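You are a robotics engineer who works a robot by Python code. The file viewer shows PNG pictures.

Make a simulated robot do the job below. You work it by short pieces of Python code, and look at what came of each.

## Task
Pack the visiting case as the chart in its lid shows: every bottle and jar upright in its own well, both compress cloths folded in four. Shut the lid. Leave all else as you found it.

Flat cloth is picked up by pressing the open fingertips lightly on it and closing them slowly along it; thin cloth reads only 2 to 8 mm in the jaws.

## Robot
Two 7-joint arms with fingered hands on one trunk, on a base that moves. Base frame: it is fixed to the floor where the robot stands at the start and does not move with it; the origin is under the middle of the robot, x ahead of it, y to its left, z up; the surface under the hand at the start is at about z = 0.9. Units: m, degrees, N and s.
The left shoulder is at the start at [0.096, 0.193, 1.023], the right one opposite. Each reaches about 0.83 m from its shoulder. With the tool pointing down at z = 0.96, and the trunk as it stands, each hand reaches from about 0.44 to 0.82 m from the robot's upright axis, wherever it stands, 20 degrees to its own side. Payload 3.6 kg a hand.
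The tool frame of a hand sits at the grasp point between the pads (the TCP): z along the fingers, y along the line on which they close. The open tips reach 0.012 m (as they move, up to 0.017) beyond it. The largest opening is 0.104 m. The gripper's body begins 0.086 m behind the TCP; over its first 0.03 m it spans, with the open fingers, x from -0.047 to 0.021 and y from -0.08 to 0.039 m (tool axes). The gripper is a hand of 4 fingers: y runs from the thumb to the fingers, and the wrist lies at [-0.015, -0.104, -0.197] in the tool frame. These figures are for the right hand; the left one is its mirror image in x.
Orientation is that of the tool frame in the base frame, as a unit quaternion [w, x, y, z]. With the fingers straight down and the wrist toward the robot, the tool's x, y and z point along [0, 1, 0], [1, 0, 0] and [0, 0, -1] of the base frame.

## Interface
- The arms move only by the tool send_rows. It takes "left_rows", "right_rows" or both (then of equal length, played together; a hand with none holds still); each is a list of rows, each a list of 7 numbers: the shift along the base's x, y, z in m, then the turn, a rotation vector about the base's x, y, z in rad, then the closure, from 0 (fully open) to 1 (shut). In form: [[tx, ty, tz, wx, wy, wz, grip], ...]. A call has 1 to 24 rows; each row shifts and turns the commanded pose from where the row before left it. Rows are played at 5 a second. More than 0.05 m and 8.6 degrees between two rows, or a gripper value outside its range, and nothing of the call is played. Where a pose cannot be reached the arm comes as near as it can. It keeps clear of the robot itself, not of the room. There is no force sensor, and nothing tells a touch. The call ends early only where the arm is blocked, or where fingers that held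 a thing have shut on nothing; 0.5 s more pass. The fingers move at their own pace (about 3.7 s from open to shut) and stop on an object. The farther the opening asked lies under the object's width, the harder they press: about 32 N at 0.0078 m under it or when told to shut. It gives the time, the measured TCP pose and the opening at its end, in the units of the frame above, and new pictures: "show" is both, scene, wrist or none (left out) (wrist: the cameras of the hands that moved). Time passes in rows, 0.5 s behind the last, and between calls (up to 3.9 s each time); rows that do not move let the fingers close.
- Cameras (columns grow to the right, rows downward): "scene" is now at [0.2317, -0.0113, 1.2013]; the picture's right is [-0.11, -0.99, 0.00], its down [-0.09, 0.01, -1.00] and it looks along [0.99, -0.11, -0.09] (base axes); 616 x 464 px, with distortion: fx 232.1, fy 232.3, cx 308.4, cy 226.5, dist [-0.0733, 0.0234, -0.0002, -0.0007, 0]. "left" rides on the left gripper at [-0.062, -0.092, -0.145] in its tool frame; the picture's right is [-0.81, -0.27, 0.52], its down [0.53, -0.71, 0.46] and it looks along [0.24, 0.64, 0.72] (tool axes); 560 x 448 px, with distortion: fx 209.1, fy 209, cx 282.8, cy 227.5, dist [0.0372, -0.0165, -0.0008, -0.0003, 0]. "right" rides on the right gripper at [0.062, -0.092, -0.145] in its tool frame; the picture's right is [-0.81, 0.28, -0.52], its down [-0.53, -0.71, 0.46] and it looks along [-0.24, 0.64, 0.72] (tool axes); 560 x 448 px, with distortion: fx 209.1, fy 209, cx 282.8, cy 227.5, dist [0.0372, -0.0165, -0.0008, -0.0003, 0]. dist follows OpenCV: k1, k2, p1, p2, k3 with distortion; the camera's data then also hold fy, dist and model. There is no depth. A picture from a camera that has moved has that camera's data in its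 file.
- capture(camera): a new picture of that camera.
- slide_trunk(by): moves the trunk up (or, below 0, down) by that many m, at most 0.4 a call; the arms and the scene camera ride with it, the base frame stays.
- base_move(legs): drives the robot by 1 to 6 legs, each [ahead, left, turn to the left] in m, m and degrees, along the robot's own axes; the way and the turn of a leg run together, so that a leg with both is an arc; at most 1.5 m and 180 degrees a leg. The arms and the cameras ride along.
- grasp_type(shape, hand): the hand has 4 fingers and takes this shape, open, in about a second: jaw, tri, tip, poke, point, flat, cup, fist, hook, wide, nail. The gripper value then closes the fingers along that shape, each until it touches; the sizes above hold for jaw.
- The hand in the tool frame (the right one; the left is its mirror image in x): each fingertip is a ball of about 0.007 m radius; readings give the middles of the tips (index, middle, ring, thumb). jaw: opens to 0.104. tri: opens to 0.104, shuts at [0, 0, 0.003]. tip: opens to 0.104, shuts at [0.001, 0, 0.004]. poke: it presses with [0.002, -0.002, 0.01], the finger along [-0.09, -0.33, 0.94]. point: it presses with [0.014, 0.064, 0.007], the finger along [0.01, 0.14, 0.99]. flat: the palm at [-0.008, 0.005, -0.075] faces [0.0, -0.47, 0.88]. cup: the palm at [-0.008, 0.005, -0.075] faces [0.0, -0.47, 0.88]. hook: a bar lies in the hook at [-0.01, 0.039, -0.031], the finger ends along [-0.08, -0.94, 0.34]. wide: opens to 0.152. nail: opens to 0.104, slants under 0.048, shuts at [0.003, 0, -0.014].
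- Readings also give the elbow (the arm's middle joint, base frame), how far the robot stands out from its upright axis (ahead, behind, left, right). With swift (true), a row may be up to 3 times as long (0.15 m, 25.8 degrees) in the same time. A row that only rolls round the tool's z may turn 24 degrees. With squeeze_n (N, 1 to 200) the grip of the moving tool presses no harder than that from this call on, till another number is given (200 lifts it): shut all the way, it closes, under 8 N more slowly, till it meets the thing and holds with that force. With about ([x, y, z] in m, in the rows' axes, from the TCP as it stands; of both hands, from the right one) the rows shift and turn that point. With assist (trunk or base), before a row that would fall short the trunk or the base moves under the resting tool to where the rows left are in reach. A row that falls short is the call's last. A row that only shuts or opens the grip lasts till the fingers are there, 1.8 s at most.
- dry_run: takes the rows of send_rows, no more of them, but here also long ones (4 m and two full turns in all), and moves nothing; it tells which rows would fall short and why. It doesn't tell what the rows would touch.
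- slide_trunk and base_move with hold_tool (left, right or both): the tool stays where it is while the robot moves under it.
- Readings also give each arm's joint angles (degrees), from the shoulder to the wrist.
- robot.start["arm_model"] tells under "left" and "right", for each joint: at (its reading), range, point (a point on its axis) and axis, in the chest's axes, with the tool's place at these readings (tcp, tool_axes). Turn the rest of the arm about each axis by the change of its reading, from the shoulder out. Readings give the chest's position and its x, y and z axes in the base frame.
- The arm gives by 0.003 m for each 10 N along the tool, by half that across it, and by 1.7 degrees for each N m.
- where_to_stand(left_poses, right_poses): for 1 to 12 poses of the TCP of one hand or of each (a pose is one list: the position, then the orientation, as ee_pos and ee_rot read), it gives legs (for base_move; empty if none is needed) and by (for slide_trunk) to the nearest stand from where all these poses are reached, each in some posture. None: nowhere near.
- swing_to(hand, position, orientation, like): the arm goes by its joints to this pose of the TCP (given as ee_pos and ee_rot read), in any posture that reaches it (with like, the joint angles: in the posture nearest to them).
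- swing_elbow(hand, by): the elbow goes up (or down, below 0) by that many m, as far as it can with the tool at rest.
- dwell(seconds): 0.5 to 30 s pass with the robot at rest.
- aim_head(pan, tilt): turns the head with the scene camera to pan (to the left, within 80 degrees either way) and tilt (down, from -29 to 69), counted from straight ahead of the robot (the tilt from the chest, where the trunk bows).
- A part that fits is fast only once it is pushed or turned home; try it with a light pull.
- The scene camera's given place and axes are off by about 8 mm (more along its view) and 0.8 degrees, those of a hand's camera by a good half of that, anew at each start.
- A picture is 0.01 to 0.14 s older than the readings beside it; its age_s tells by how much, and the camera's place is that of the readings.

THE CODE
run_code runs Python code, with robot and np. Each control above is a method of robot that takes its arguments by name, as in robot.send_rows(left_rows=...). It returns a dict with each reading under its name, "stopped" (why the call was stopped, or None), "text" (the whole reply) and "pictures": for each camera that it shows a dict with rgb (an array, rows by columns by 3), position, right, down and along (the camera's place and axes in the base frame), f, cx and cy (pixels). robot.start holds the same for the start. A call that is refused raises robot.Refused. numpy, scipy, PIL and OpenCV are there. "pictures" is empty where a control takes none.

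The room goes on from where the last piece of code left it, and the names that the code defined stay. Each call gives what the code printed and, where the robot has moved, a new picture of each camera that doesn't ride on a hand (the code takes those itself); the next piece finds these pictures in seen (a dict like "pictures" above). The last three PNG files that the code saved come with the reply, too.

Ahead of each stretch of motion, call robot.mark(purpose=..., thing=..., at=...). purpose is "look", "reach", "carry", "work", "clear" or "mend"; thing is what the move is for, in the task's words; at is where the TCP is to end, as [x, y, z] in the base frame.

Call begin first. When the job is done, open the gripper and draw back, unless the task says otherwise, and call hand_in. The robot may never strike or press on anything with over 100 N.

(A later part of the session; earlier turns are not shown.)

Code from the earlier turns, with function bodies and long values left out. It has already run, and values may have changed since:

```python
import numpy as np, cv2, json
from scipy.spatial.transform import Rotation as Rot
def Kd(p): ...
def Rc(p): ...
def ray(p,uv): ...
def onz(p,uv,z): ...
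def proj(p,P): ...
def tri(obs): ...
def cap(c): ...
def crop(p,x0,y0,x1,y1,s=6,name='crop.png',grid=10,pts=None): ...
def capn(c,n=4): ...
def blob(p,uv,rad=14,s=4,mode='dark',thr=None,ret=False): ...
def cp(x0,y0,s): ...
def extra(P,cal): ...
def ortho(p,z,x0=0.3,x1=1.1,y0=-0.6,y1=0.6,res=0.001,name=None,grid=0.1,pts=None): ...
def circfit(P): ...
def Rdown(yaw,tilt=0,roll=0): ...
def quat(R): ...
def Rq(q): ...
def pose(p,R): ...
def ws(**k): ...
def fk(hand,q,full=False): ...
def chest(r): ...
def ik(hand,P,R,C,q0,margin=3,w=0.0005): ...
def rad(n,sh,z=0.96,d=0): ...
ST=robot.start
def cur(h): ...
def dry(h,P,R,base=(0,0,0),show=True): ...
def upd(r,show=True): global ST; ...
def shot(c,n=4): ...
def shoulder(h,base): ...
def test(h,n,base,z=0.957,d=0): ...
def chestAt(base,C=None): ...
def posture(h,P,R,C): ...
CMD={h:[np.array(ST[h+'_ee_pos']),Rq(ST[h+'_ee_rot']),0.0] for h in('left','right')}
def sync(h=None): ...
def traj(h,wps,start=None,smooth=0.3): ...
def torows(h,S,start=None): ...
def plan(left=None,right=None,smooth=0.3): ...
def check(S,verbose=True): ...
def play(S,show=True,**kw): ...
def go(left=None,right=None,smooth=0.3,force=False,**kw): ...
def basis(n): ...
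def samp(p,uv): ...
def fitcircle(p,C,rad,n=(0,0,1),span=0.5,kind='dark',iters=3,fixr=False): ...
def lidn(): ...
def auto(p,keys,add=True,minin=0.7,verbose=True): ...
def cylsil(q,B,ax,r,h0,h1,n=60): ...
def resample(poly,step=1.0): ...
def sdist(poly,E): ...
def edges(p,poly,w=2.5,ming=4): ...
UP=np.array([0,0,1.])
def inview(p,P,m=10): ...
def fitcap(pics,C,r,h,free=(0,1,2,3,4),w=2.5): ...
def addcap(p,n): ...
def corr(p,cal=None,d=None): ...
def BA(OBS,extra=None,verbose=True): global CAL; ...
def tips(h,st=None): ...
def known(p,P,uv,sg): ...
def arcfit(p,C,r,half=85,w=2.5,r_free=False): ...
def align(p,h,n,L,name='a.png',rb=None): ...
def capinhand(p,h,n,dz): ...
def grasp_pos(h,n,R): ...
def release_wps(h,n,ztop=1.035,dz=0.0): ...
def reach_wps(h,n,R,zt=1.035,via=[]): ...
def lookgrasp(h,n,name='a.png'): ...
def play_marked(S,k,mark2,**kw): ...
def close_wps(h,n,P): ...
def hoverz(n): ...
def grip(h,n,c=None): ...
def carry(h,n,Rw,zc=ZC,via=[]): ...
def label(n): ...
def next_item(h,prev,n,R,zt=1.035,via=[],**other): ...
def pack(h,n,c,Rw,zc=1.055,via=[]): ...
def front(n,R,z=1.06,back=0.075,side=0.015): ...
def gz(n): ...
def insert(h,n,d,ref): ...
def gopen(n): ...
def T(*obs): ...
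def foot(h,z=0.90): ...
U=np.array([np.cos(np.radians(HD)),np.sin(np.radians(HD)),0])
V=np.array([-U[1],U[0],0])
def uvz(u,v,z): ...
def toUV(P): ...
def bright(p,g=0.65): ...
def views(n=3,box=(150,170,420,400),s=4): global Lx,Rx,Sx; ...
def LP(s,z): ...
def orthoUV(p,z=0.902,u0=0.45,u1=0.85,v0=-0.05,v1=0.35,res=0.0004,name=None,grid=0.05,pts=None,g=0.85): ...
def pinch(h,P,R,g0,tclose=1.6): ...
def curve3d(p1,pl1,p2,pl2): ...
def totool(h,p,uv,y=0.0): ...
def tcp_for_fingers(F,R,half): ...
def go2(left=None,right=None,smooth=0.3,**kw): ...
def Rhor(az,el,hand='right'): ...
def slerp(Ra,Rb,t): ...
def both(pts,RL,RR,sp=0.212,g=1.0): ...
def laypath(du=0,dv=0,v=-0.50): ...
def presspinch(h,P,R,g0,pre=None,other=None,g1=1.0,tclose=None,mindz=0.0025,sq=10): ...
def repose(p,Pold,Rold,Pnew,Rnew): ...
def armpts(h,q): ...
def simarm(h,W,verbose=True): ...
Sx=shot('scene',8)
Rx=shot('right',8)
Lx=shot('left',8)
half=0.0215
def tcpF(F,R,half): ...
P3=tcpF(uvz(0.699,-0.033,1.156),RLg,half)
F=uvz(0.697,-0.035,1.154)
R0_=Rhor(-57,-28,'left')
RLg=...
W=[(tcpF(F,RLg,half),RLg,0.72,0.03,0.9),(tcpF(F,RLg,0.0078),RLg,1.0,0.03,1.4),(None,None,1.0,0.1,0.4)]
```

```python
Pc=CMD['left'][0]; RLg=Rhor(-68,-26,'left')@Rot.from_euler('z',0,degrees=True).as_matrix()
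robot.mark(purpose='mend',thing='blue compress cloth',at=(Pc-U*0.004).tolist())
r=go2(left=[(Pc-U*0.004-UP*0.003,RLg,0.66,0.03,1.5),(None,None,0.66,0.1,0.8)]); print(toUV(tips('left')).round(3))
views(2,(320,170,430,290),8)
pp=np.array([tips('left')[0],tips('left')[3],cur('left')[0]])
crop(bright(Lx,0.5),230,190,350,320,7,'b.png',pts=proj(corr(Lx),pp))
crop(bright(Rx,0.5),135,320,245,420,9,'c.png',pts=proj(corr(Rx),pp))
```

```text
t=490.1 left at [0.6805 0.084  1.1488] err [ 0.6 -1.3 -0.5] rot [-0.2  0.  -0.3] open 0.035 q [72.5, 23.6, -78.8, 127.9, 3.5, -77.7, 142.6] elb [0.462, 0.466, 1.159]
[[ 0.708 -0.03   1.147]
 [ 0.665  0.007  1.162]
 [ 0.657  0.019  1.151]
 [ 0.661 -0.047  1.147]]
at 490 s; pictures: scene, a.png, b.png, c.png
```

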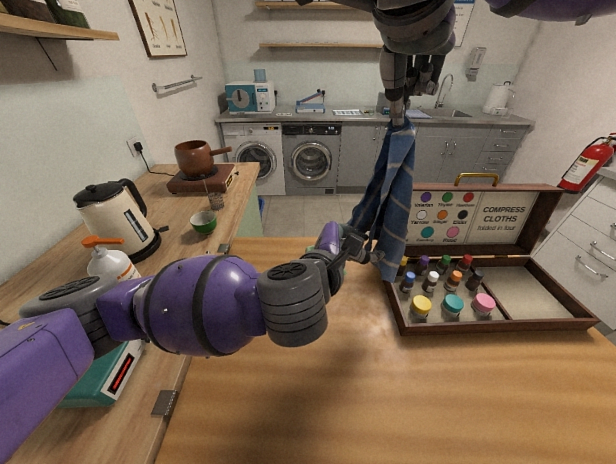

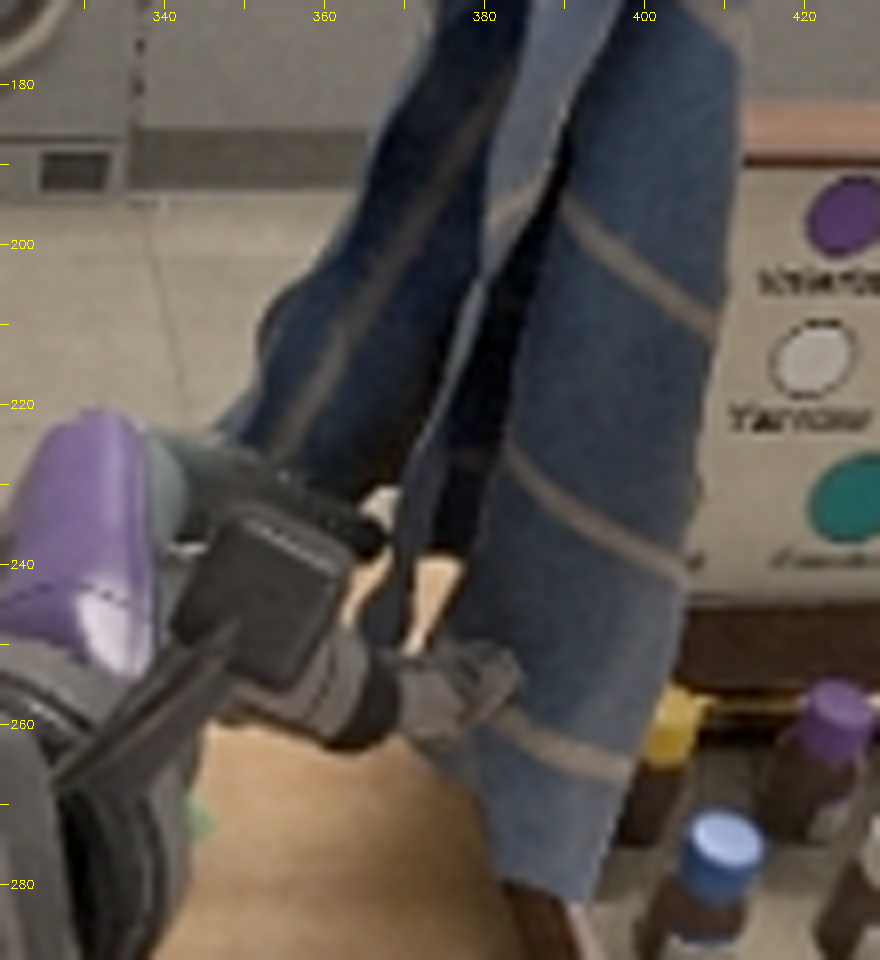

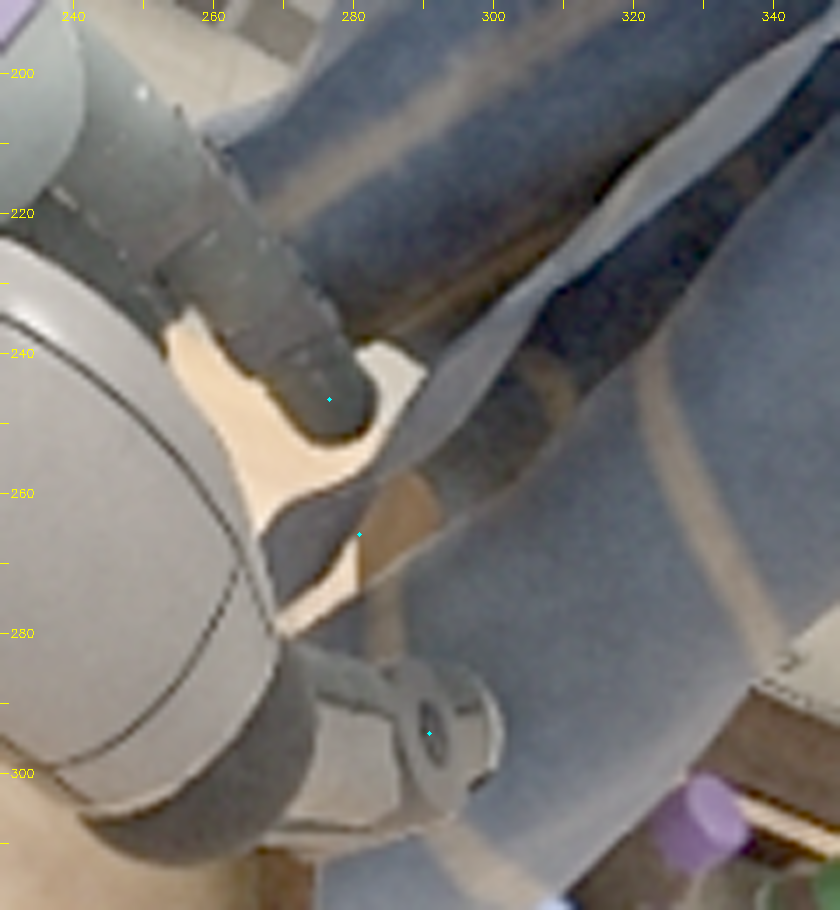

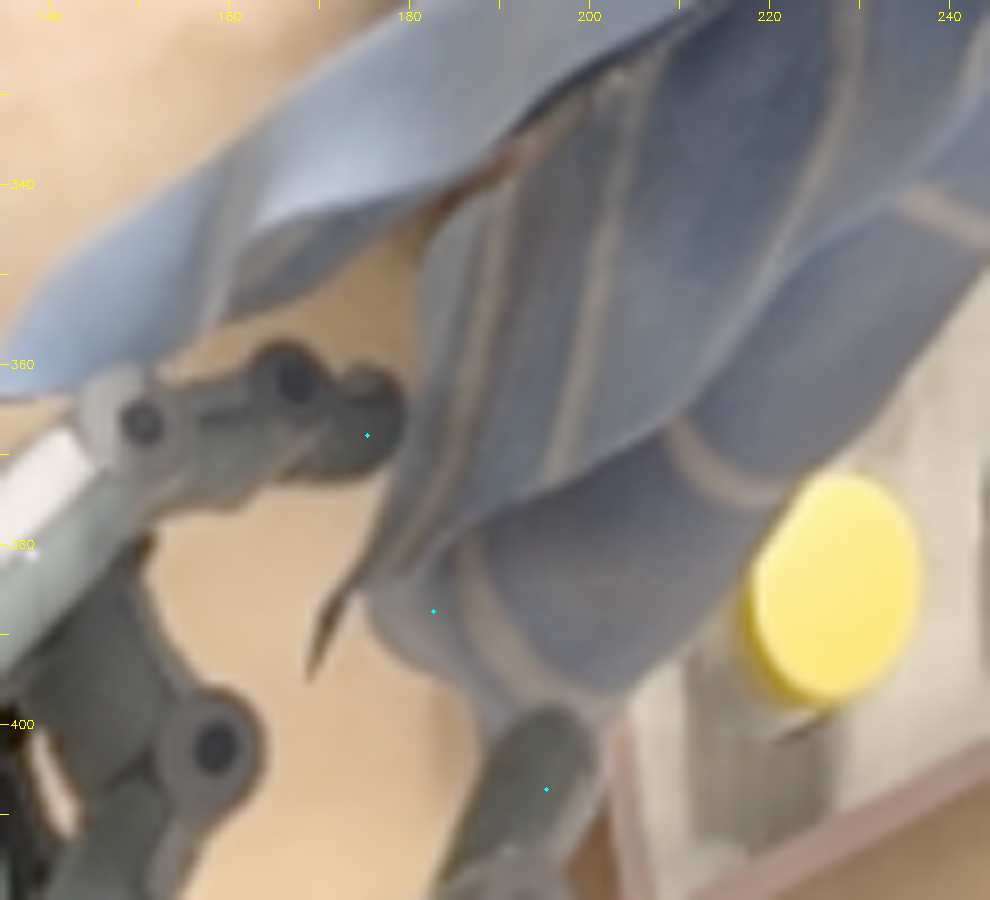

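```python
for nm,obs in [('tip',[(Lx,(268,277)),(Rx,(168.5,395))]),('tip b',[(Lx,(266,268)),(Rx,(168.5,395))]),('kink',[(Lx,(270,262)),(Rx,(172,386))]),('neck',[(Lx,(282,257)),(Rx,(176,381))]),('neck2',[(Sx,(370,238)),(Rx,(176,381))]),('tipS',[(Sx,(367,250)),(Rx,(168.5,395))])]:
    print(nm,toUV(T(*obs)).round(3))
crop(bright(Lx,0.4),255,225,315,290,15,'b.png')
crop(bright(Sx,0.4),352,205,392,262,17,'a.png')
crop(bright(Rx,0.45),160,335,215,402,14,'c.png')
```

```text
[0.6794 0.0899 1.1286] [[-3.5, -1.2], [3.2, -0.8]]
tip [ 0.685 -0.029  1.129]
[0.6774 0.0952 1.1399] [[-1.4, -0.4], [1.3, -0.4]]
tip b [ 0.684 -0.024  1.14 ]
[0.6853 0.0934 1.1414] [[-0.6, -0.2], [0.5, -0.1]]
kink [ 0.691 -0.027  1.141]
[0.6878 0.0895 1.1513] [[-3.3, -1.1], [2.9, -0.6]]
neck [ 0.693 -0.031  1.151]
[0.6872 0.09   1.1562] [[-2.2, 0.4], [3.9, -1.2]]
neck2 [ 0.692 -0.031  1.156]
[0.6788 0.0915 1.1339] [[-1.8, 0.3], [3.2, -1.1]]
tipS [ 0.684 -0.028  1.134]
at 490 s; pictures: b.png, a.png, c.png
```

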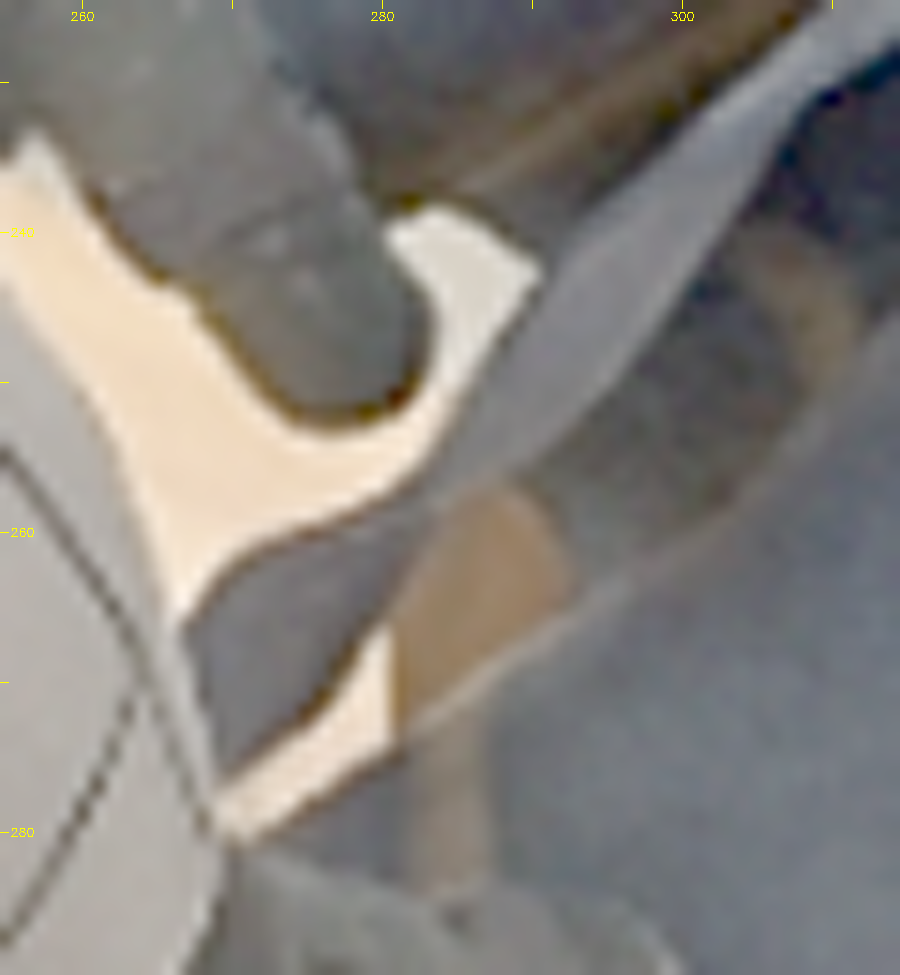

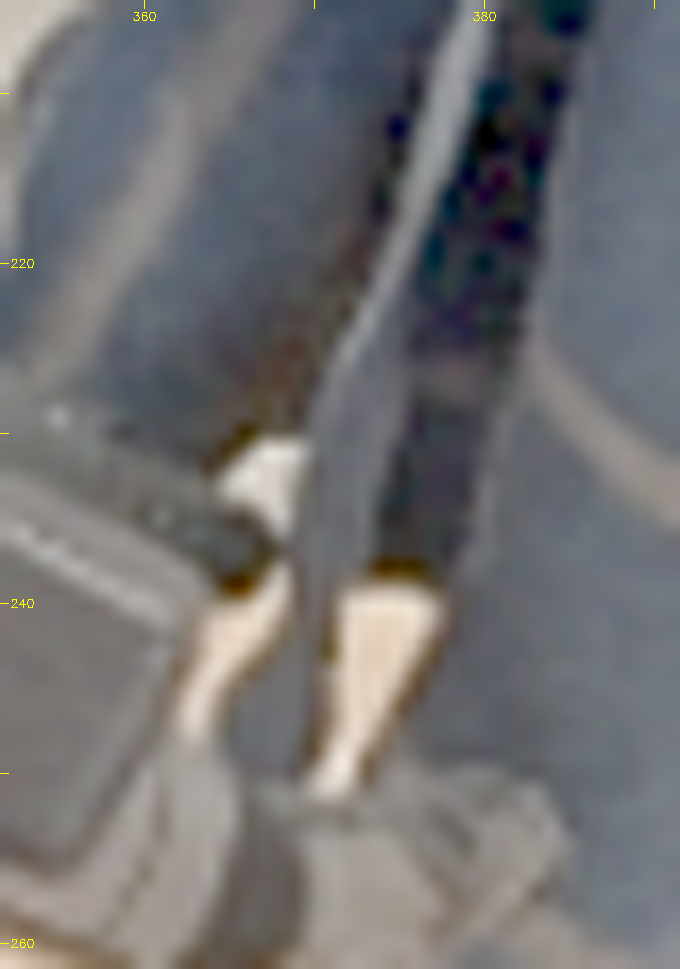

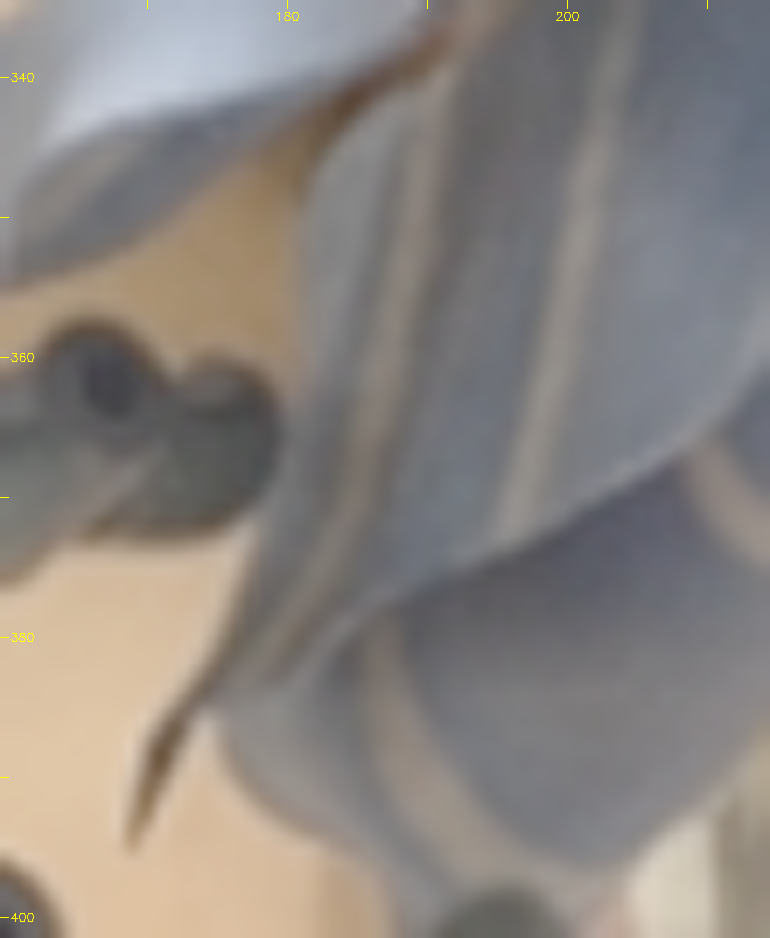

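```python
Pt=uvz(0.704,-0.036,1.158)
for az in(-34,-38,-42,-46):
    RLg=Rhor(az,-24,'left'); W=[(Pt-RLg[:,2]*0.004,RLg,0.77,0.04,1.6),(None,None,0.77,0.1,0.6)]
    if check(plan(W,None)): break
print(az); simarm('left',W)
r=go2(left=W); print(toUV(tips('left')).round(3))
views(2,(320,170,430,290),8)
pp=np.array([tips('left')[0],tips('left')[3],cur('left')[0]])
crop(bright(Lx,0.5),230,190,350,320,7,'b.png',pts=proj(corr(Lx),pp))
crop(bright(Rx,0.5),135,320,245,420,9,'c.png',pts=proj(corr(Rx),pp))
```

```text
-34
0 [ 72.  23. -79. 128.   3. -80. 143.] 0.0 elb [0.463 0.462 1.157] fore [0.491 0.371 1.171] wrist [0.492 0.182 1.222]
2 [ 72.  18. -79. 127.  -2. -90. 146.] 0.0 elb [0.472 0.436 1.15 ] fore [0.494 0.343 1.166] wrist [0.484 0.156 1.223]
4 [  71.   12.  -80.  124.   -6. -100.  148.] 0.0 elb [0.481 0.407 1.144] fore [0.498 0.313 1.162] wrist [0.48  0.128 1.224]
6 [  71.    6.  -81.  120.  -10. -109.  150.] 0.0 elb [0.487 0.377 1.142] fore [0.502 0.283 1.161] wrist [0.479 0.099 1.225]
8 [  58.   -2.  -72.  116.  -26. -111.  138.] 0.0 elb [0.457 0.328 1.092] fore [0.481 0.24  1.125] wrist [0.483 0.073 1.226]
10 [  58.   -2.  -72.  115.  -27. -112.  138.] 0.0 elb [0.457 0.324 1.092] fore [0.481 0.236 1.125] wrist [0.484 0.069 1.226]
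12 [  58.   -2.  -72.  115.  -27. -112.  138.] 0.0 elb [0.457 0.324 1.092] fore [0.481 0.236 1.125] wrist [0.484 0.069 1.226]
t=492.8 left at [0.6965 0.0876 1.1585] err [ 0.3 -0.7 -1.1] rot [-0.1  0.1 -0.3] open 0.0243 q [64.6, -0.3, -76.4, 114.7, -20.2, -114.4, 145.5] elb [0.476, 0.337, 1.116]
[[ 0.715 -0.021  1.156]
 [ 0.66  -0.012  1.17 ]
 [ 0.648 -0.006  1.159]
 [ 0.692 -0.053  1.158]]
at 493 s; pictures: scene, a.png, b.png, c.png
```

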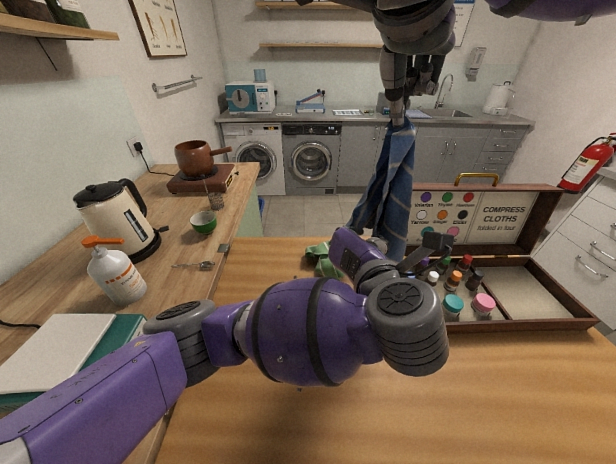

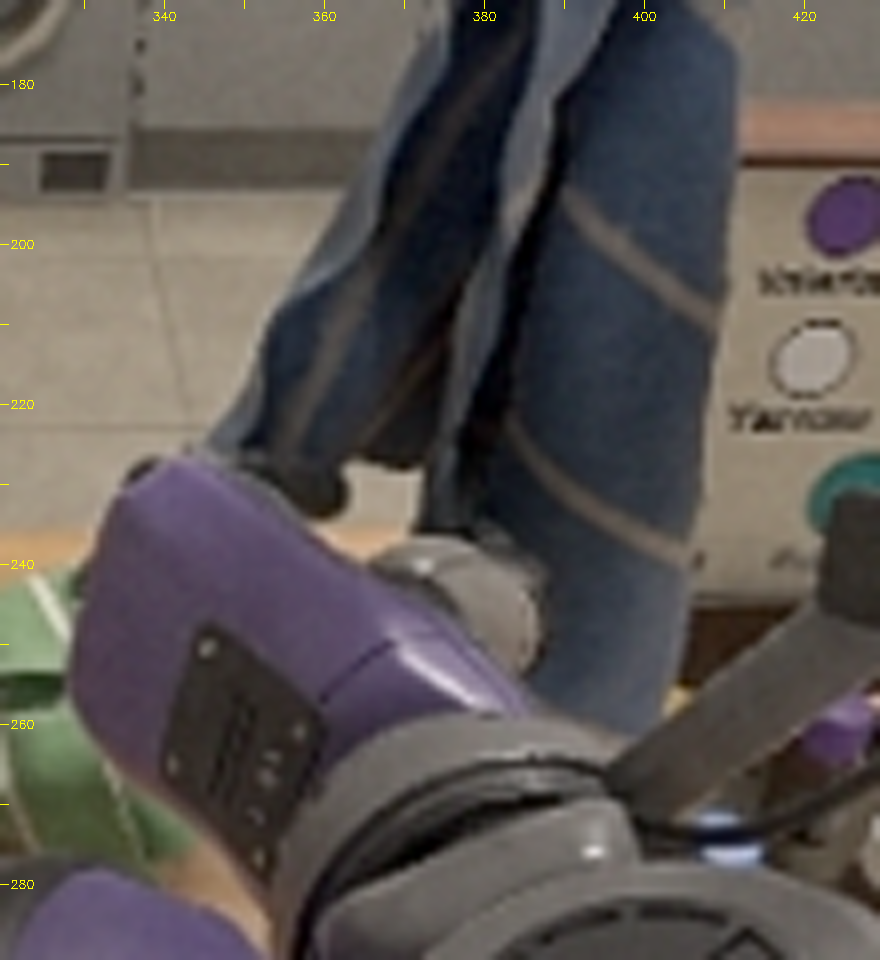

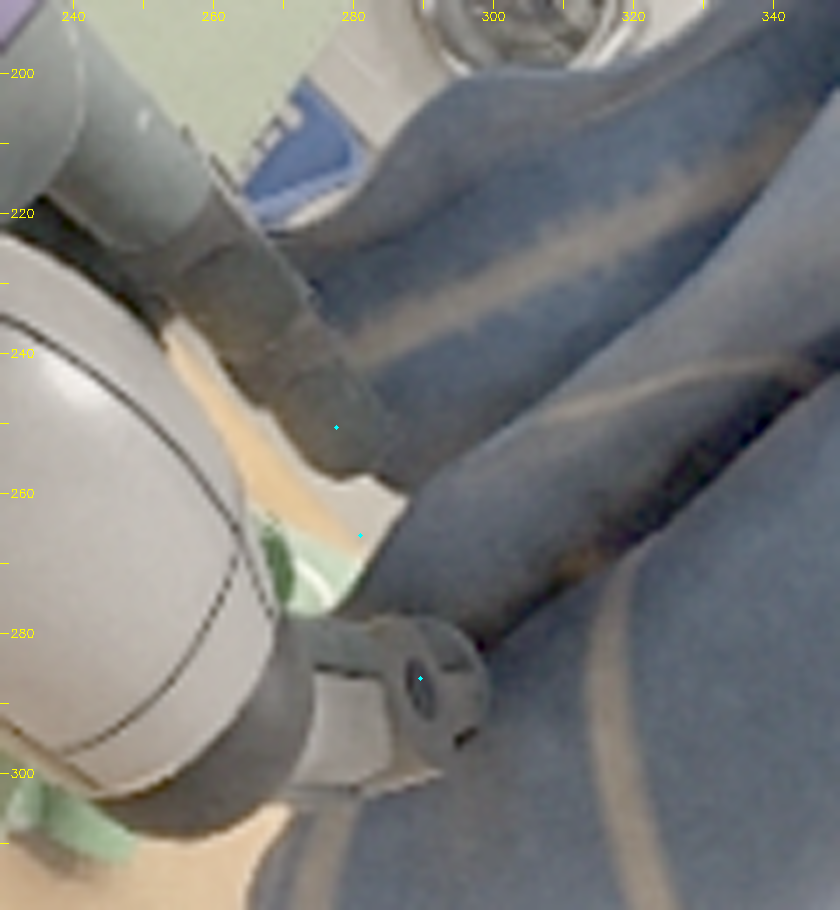

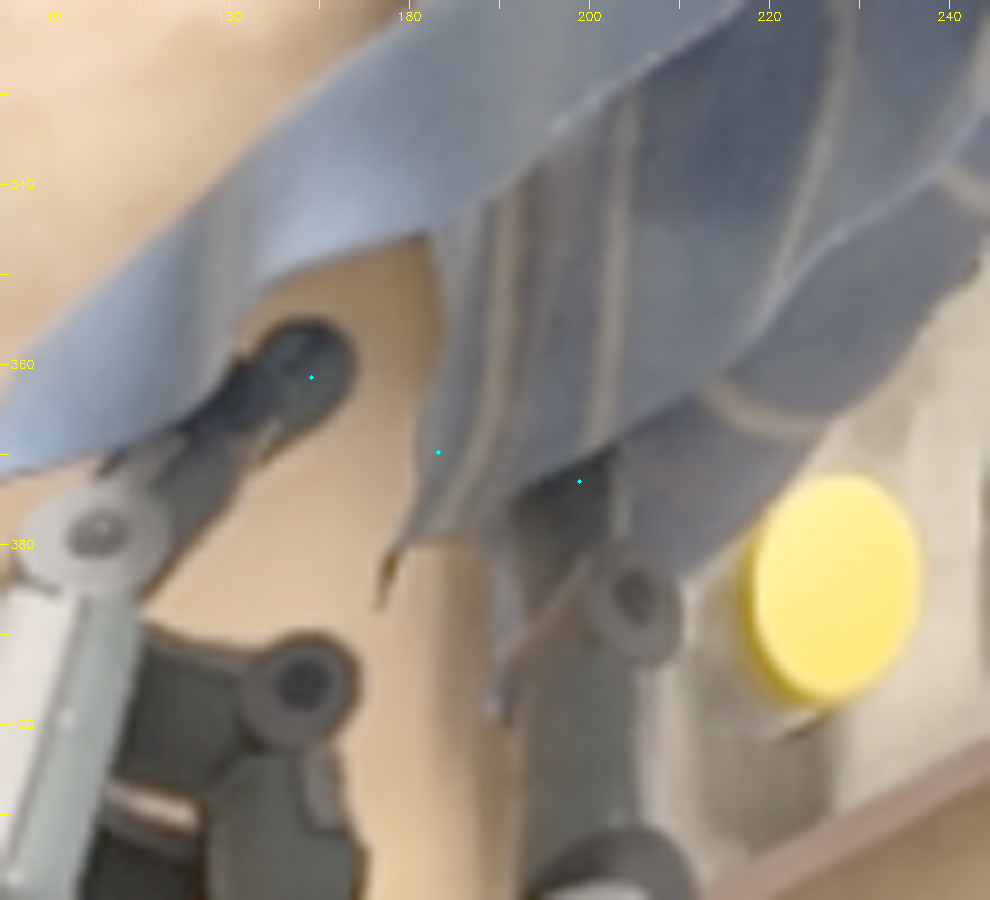

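```python
Pt=CMD['left'][0]+RLg[:,2]*0.005+UP*0.002
r=go2(left=[(Pt,RLg,1.0,0.03,1.1),(None,None,1.0,0.1,0.4)],squeeze_n=10); print(toUV(tips('left')).round(3),np.array(ST['left_fingertips'])[[0,3]])
views(2,(320,170,430,290),8)
crop(bright(Lx,0.5),230,190,350,320,7,'b.png')
crop(bright(Rx,0.5),135,320,245,420,9,'c.png')
```

```text
t=495.6 left at [0.7013 0.0856 1.1586] err [ 0.9 -0.8 -1. ] rot [-0.1 -0.  -0.3] open 0.0068 q [61.6, -1.5, -73.8, 113.6, -23.4, -112.2, 142.0] elb [0.467, 0.33, 1.105]
[[ 0.711 -0.034  1.159]
 [ 0.657 -0.007  1.176]
 [ 0.644 -0.002  1.162]
 [ 0.703 -0.046  1.158]] [[-0.0011  0.0066  0.0024]
 [-0.0003 -0.0086  0.0024]]
at 496 s; pictures: scene, a.png, b.png, c.png
```

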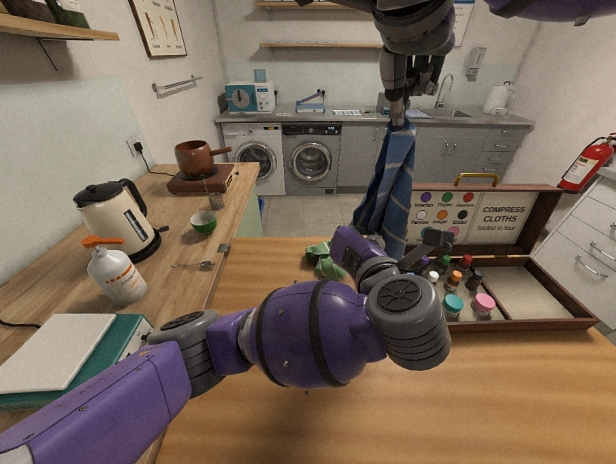

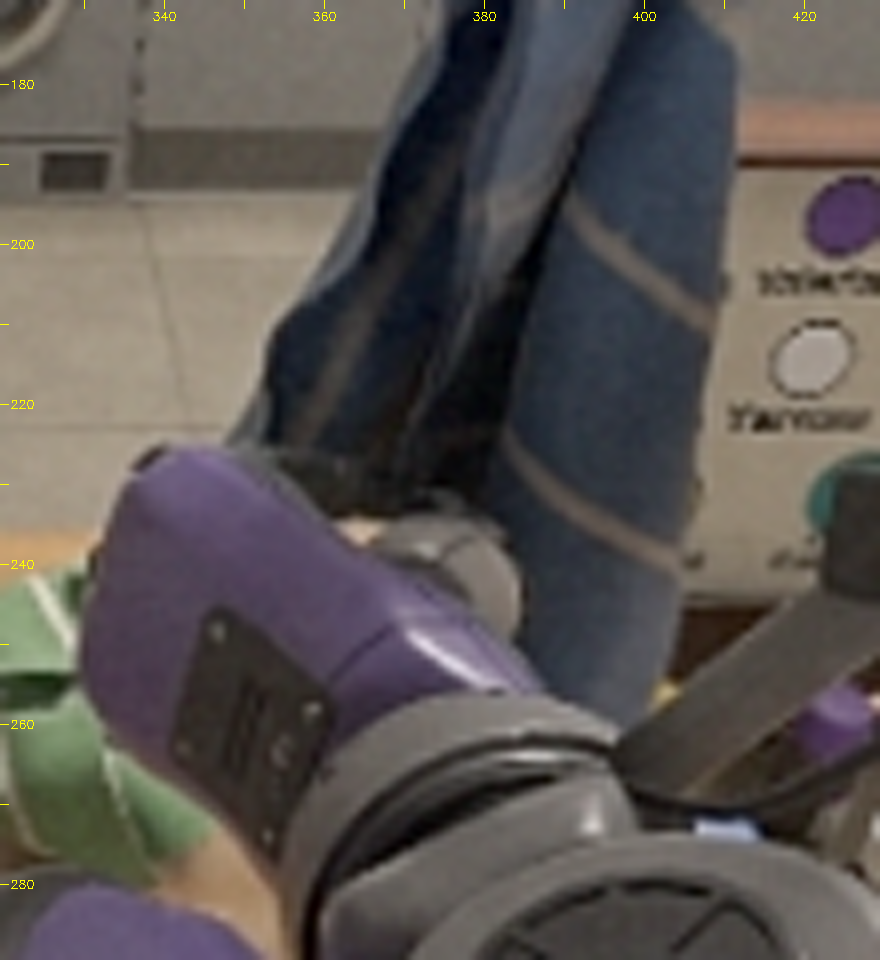

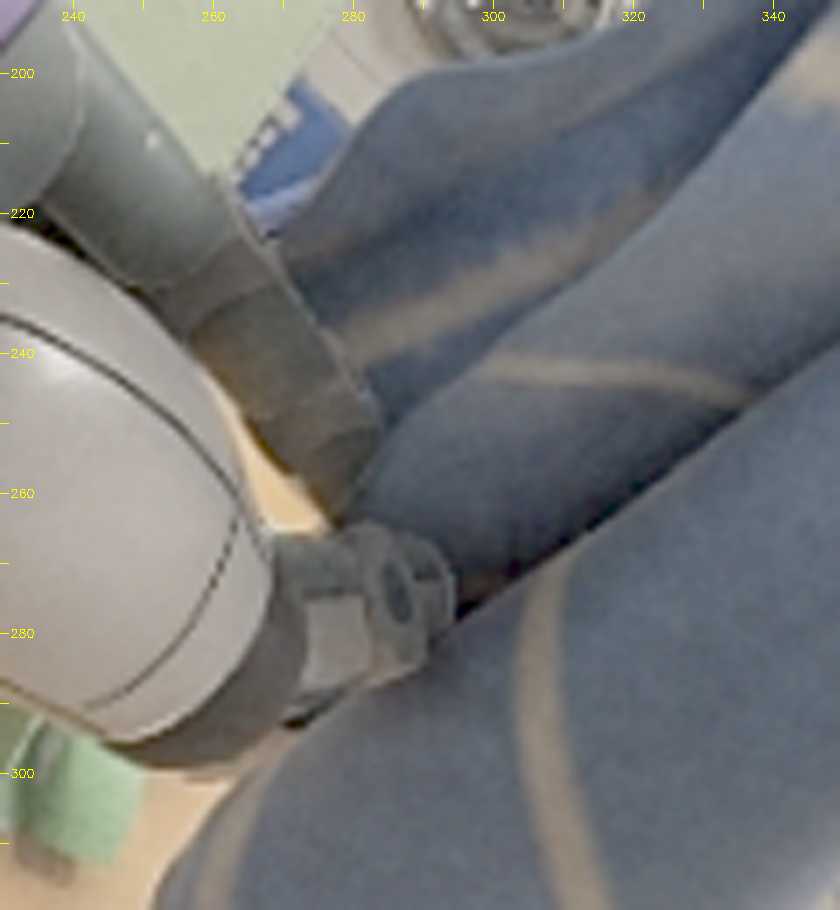

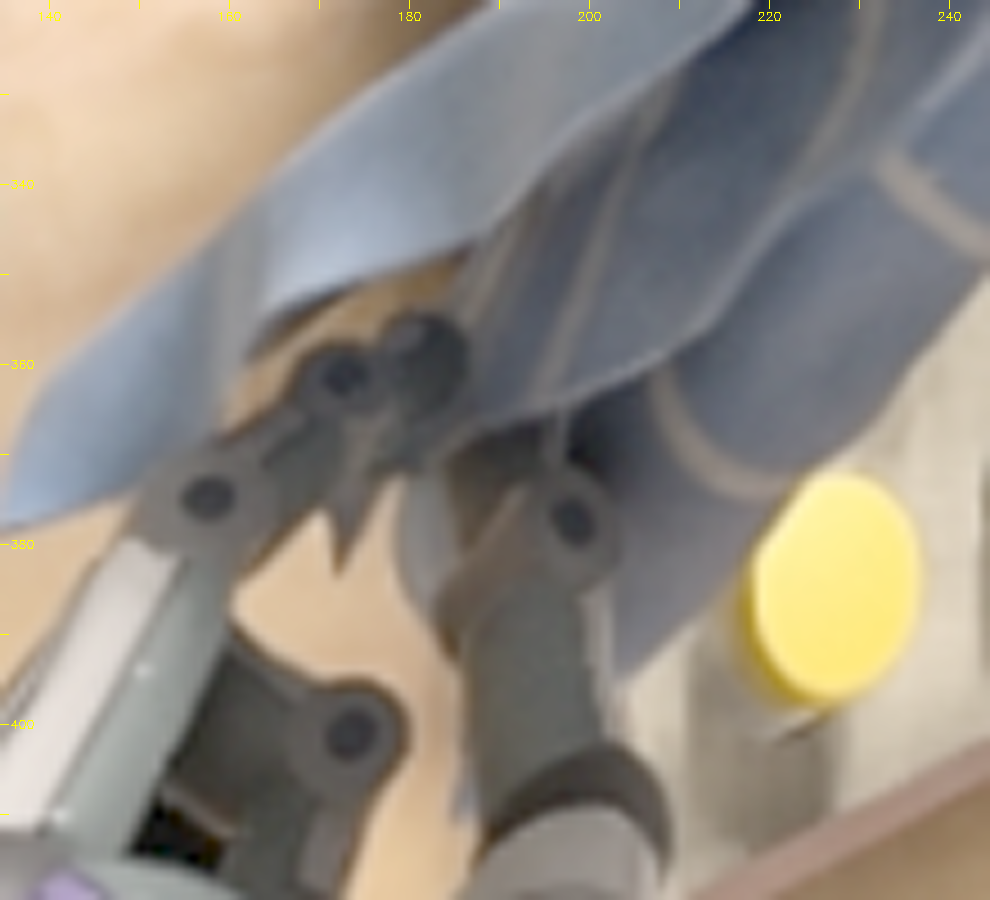

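```python
D0=CMD['right'][0].copy(); B0=CMD['left'][0].copy(); RB0=CMD['left'][1].copy()
print(np.linalg.norm(D0-B0))
D1=uvz(0.70,-0.005,1.20); d0=toUV(B0)-toUV(D0)
RLs=[Rhor(-60,-35,'left'),Rhor(-85,-52,'left'),Rdown(-8,5,-18),Rdown(-25,8,0)]
WL=[];WR=[]
for i,t in enumerate([0.25,0.5,0.75,1.0]):
    D_=D0+(D1-D0)*t; th_=np.radians(3+87*t); L_=0.198-0.004*t
    B_=D_+(V*np.sin(th_)-UP*np.cos(th_))*L_+U*d0[0]*(1-t)
    WR.append((D_,Rdown(-25+130*t,18-8*t),1.0,1.0,1.0)); WL.append((B_,RLs[i],1.0,1.0,1.0))
    print(toUV(D_).round(3),toUV(B_).round(3))
simarm('left',WL); print(check(plan(WL,WR)))
```

```text
0.2013988236749838
[ 0.715 -0.039  1.32 ] [0.704 0.043 1.141]
[ 0.71  -0.028  1.28 ] [0.702 0.114 1.145]
[ 0.705 -0.016  1.24 ] [0.701 0.165 1.168]
[ 0.7   -0.005  1.2  ] [0.7   0.189 1.2  ]
0 [  62.    0.  -73.  116.  -22. -112.  141.] 0.0 elb [0.466 0.34  1.104] fore [0.489 0.251 1.134] wrist [0.487 0.078 1.227]
2 [  61.   11.  -69.  125.  -12. -104.  135.] 0.0 elb [0.455 0.396 1.103] fore [0.482 0.31  1.136] wrist [0.486 0.139 1.232]
4 [ 61.  22. -64. 131.   1. -94. 128.] 0.0 elb [0.435 0.456 1.113] fore [0.471 0.372 1.145] wrist [0.492 0.201 1.239]
6 [ 63.  32. -60. 133.  17. -84. 119.] 0.0 elb [0.417 0.506 1.136] fore [0.463 0.427 1.167] wrist [0.503 0.255 1.252]
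8 [ 67.  41. -57. 132.  32. -76. 107.] 0.0 elb [0.402 0.542 1.167] fore [0.458 0.469 1.196] wrist [0.518 0.298 1.272]
10 [ 71.  47. -57. 128.  48. -70.  92.] 0.0 elb [0.39  0.566 1.195] fore [0.454 0.499 1.223] wrist [0.535 0.335 1.291]
12 [ 76.  49. -57. 126.  57. -69.  77.] 0.0 elb [0.385 0.577 1.216] fore [0.453 0.515 1.245] wrist [0.544 0.354 1.311]
14 [ 80.  51. -58. 124.  64. -69.  62.] 0.0 elb [0.382 0.583 1.234] fore [0.453 0.525 1.264] wrist [0.55  0.368 1.33 ]
16 [ 83.  52. -58. 122.  68. -71.  50.] 0.0 elb [0.382 0.587 1.247] fore [0.453 0.53  1.28 ] wrist [0.552 0.376 1.348]
18 [ 86.  53. -58. 122.  70. -72.  42.] 0.0 elb [0.383 0.588 1.258] fore [0.453 0.531 1.293] wrist [0.549 0.376 1.364]
20 [ 89.  53. -58. 123.  71. -74.  34.] 0.0 elb [0.383 0.589 1.267] fore [0.451 0.532 1.304] wrist [0.545 0.376 1.378]
21 [ 89.  53. -58. 123.  72. -74.  33.] 0.0 elb [0.383 0.589 1.269] fore [0.451 0.532 1.307] wrist [0.544 0.377 1.381]
True
at 500 s; pictures: scene
```

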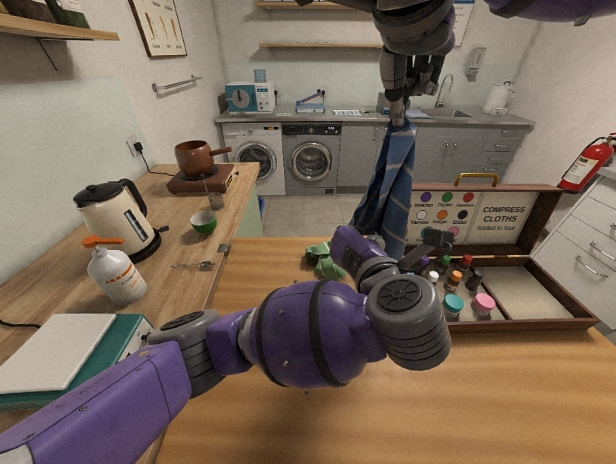

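```python
robot.mark(purpose='work',thing='blue compress cloth',at=WL[-1][0].tolist())
r=go2(left=WL,right=WR)
print([np.linalg.norm(np.diff(np.array(ST[h+'_fingertips'])[[0,3]],axis=0)).round(4) for h in('left','right')])
views(2,(200,170,400,350),5)
crop(bright(Lx,0.7),200,100,460,400,3,'b.png')
crop(bright(Rx,0.7),100,130,380,420,3,'c.png')
```

```text
t=505.3 left at [0.6574 0.3068 1.199 ] err [ 0.9 -0.9 -1. ] rot [ 0.4  0.  -0.1] open 0.007 q [88.1, 52.1, -57.3, 122.5, 70.9, -75.1, 32.2] elb [0.385, 0.587, 1.265]
t=505.3 right at [0.6896 0.1167 1.2005] err [-0.6  0.1  0.5] rot [ 0.4 -0.1 -0.3] open 0.0122 q [106.0, 47.7, -82.8, 91.2, 130.6, -70.5, -53.9] elb [0.549, -0.225, 1.3211]
[np.float64(0.0145), np.float64(0.016)]
at 506 s; pictures: scene, a.png, b.png, c.png
```

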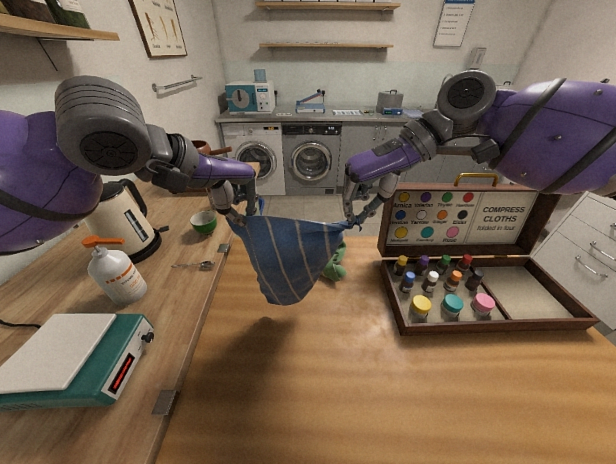

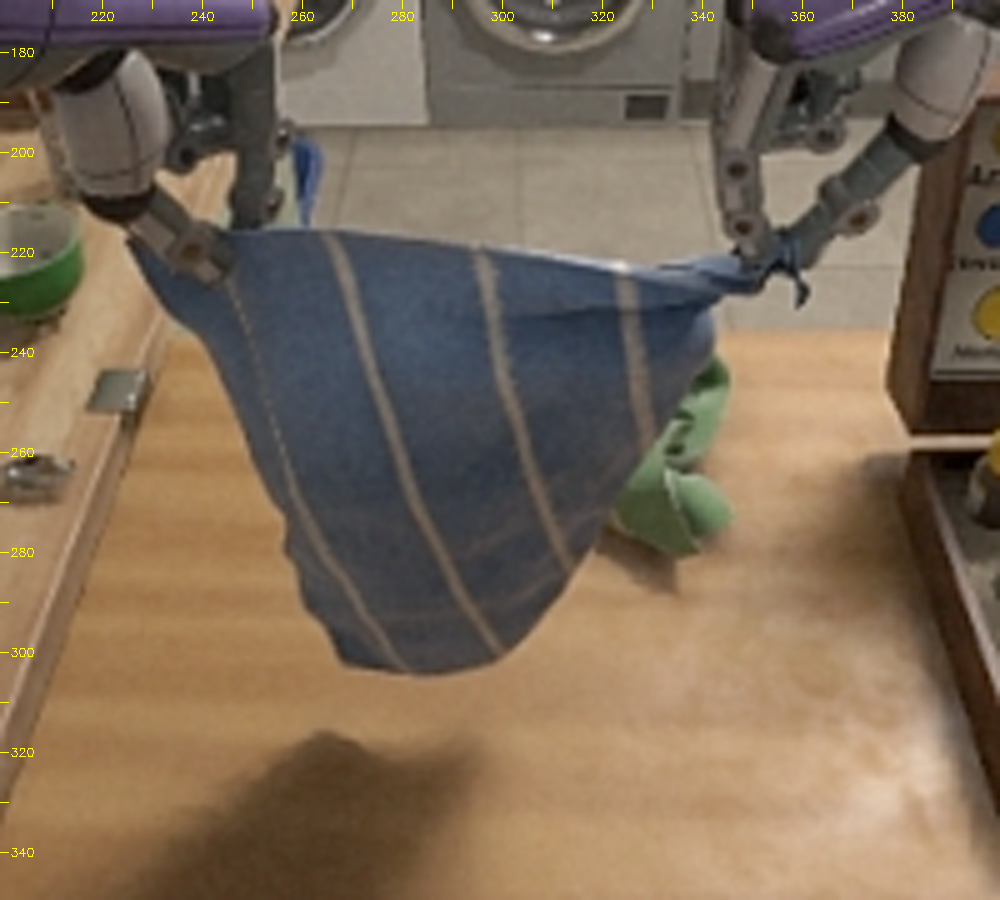

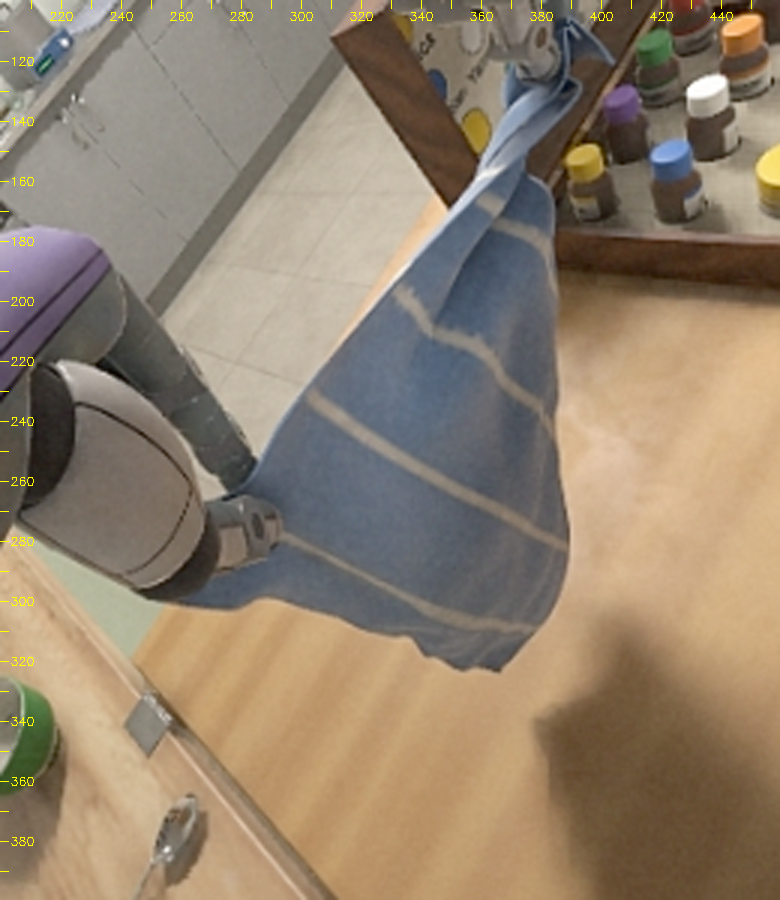

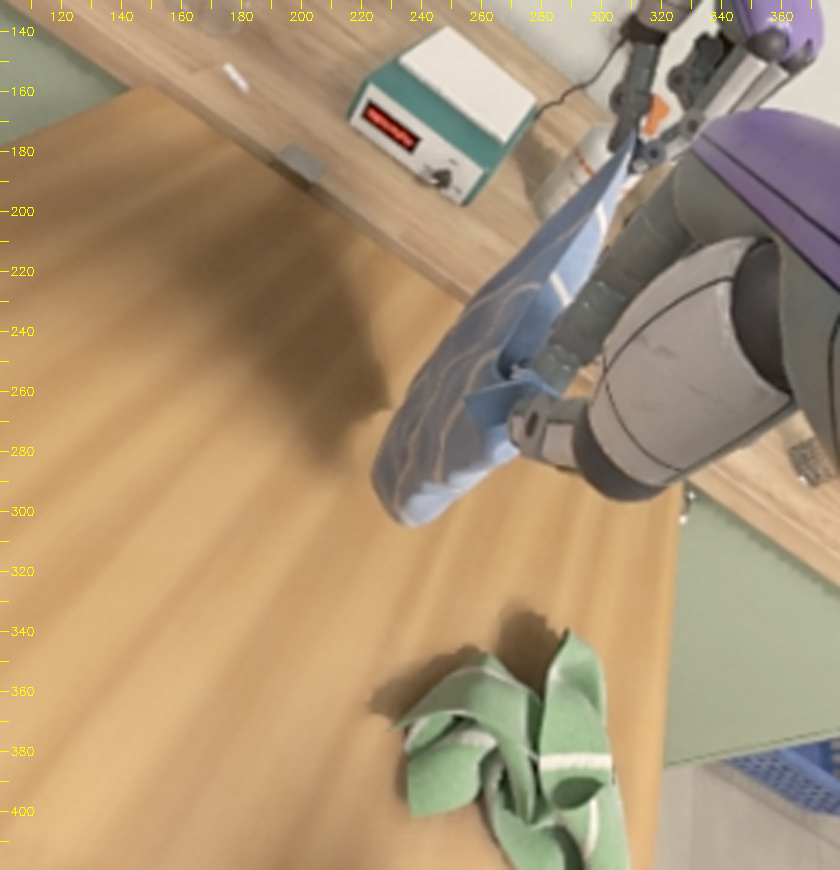

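```python
Dp=CMD['right'][0].copy()
for yf,tf in[(-85,-20),(-70,-15),(-55,-10),(-40,0)]:
    WR=[(Dp,Rdown(105+(yf-105)*t,10+(tf-10)*t),1.0,1.0,0.8) for t in(0.25,0.5,0.75,1.0)]
    WL=[(CMD['left'][0],Rdown(-35,10),1.0,1.0,2.0)]
    ok=check(plan(WL,WR)); print(yf,tf,ok)
    if ok: break
simarm('right',WR)
```

```text
-85 -20 True
0 [107.  48. -84.  92. 129. -69. -51.] 0.0 elb [ 0.548 -0.227  1.323] fore [ 0.623 -0.17   1.342] wrist [ 0.734 -0.013  1.377]
2 [111.  52. -88. 101. 121. -60. -32.] 0.0 elb [ 0.534 -0.244  1.335] fore [ 0.605 -0.18   1.353] wrist [ 0.702 -0.013  1.382]
4 [117.  53. -93. 109. 108. -54.  -8.] 0.0 elb [ 0.525 -0.252  1.353] fore [ 0.589 -0.181  1.368] wrist [ 0.67  -0.003  1.388]
6 [123.  53. -99. 114.  94. -55.  18.] 0.0 elb [ 0.522 -0.249  1.372] fore [ 0.578 -0.171  1.384] wrist [0.641 0.014 1.393]
8 [ 127.   50. -101.  117.   86.  -60.   41.] 0.0 elb [ 0.525 -0.237  1.388] fore [ 0.575 -0.155  1.397] wrist [0.623 0.035 1.397]
10 [ 129.   45. -103.  118.   81.  -68.   61.] 0.0 elb [ 0.532 -0.219  1.404] fore [ 0.576 -0.133  1.41 ] wrist [0.612 0.06  1.401]
12 [ 131.   40. -105.  116.   81.  -76.   77.] 0.0 elb [ 0.54  -0.195  1.419] fore [ 0.579 -0.107  1.422] wrist [0.607 0.086 1.405]
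14 [ 132.   36. -106.  113.   84.  -83.   91.] 0.0 elb [ 0.545 -0.175  1.428] fore [ 0.584 -0.086  1.43 ] wrist [0.611 0.107 1.409]
16 [ 132.   32. -106.  109.   88.  -89.  104.] 0.0 elb [ 0.55  -0.155  1.434] fore [ 0.59  -0.067  1.435] wrist [0.62  0.125 1.412]
18 [ 132.   29. -107.  104.   94.  -94.  117.] 0.0 elb [ 0.554 -0.138  1.437] fore [ 0.597 -0.052  1.439] wrist [0.633 0.14  1.415]
20 [ 132.   27. -107.  100.   99.  -97.  130.] 0.0 elb [ 0.557 -0.129  1.437] fore [ 0.603 -0.044  1.44 ] wrist [0.645 0.146 1.417]
22 [ 131.   26. -108.   97.  104.  -99.  142.] 0.0 elb [ 0.559 -0.123  1.437] fore [ 0.608 -0.04   1.44 ] wrist [0.658 0.148 1.419]
24 [ 131.   26. -108.   94.  109. -100.  155.] 0.0 elb [ 0.56  -0.121  1.435] fore [ 0.612 -0.04   1.439] wrist [0.67  0.147 1.421]
25 [ 131.   26. -108.   94.  110. -100.  157.] 0.0 elb [ 0.56  -0.12   1.435] fore [ 0.613 -0.04   1.439] wrist [0.673 0.146 1.421]
at 506 s; pictures: scene
```

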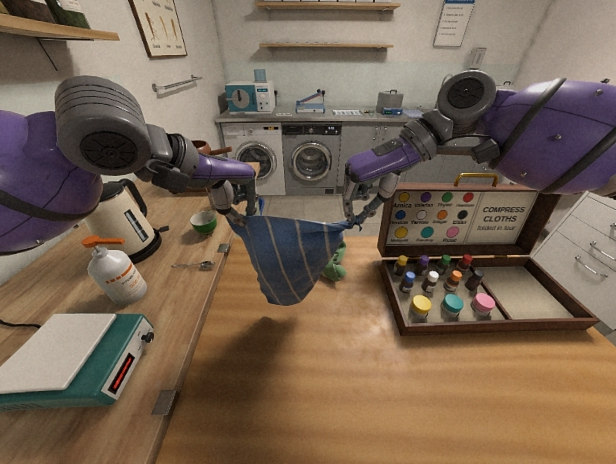

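```python
import inspect
Sx=shot('scene',3);Lx=shot('left',3);Rx=shot('right',3)
crop(bright(Sx,0.8),0,0,616,464,2,'a.png',grid=20);crop(bright(Lx,0.8),0,0,560,448,2,'b.png',grid=20);crop(bright(Rx,0.8),0,0,560,448,2,'c.png',grid=20)
print(toUV(cur('left')[0]),toUV(cur('right')[0]))
```

```text
[0.70068788 0.18798271 1.199     ] [ 0.69938817 -0.00482072  1.2005    ]
at 506 s; pictures: a.png, b.png, c.png
```

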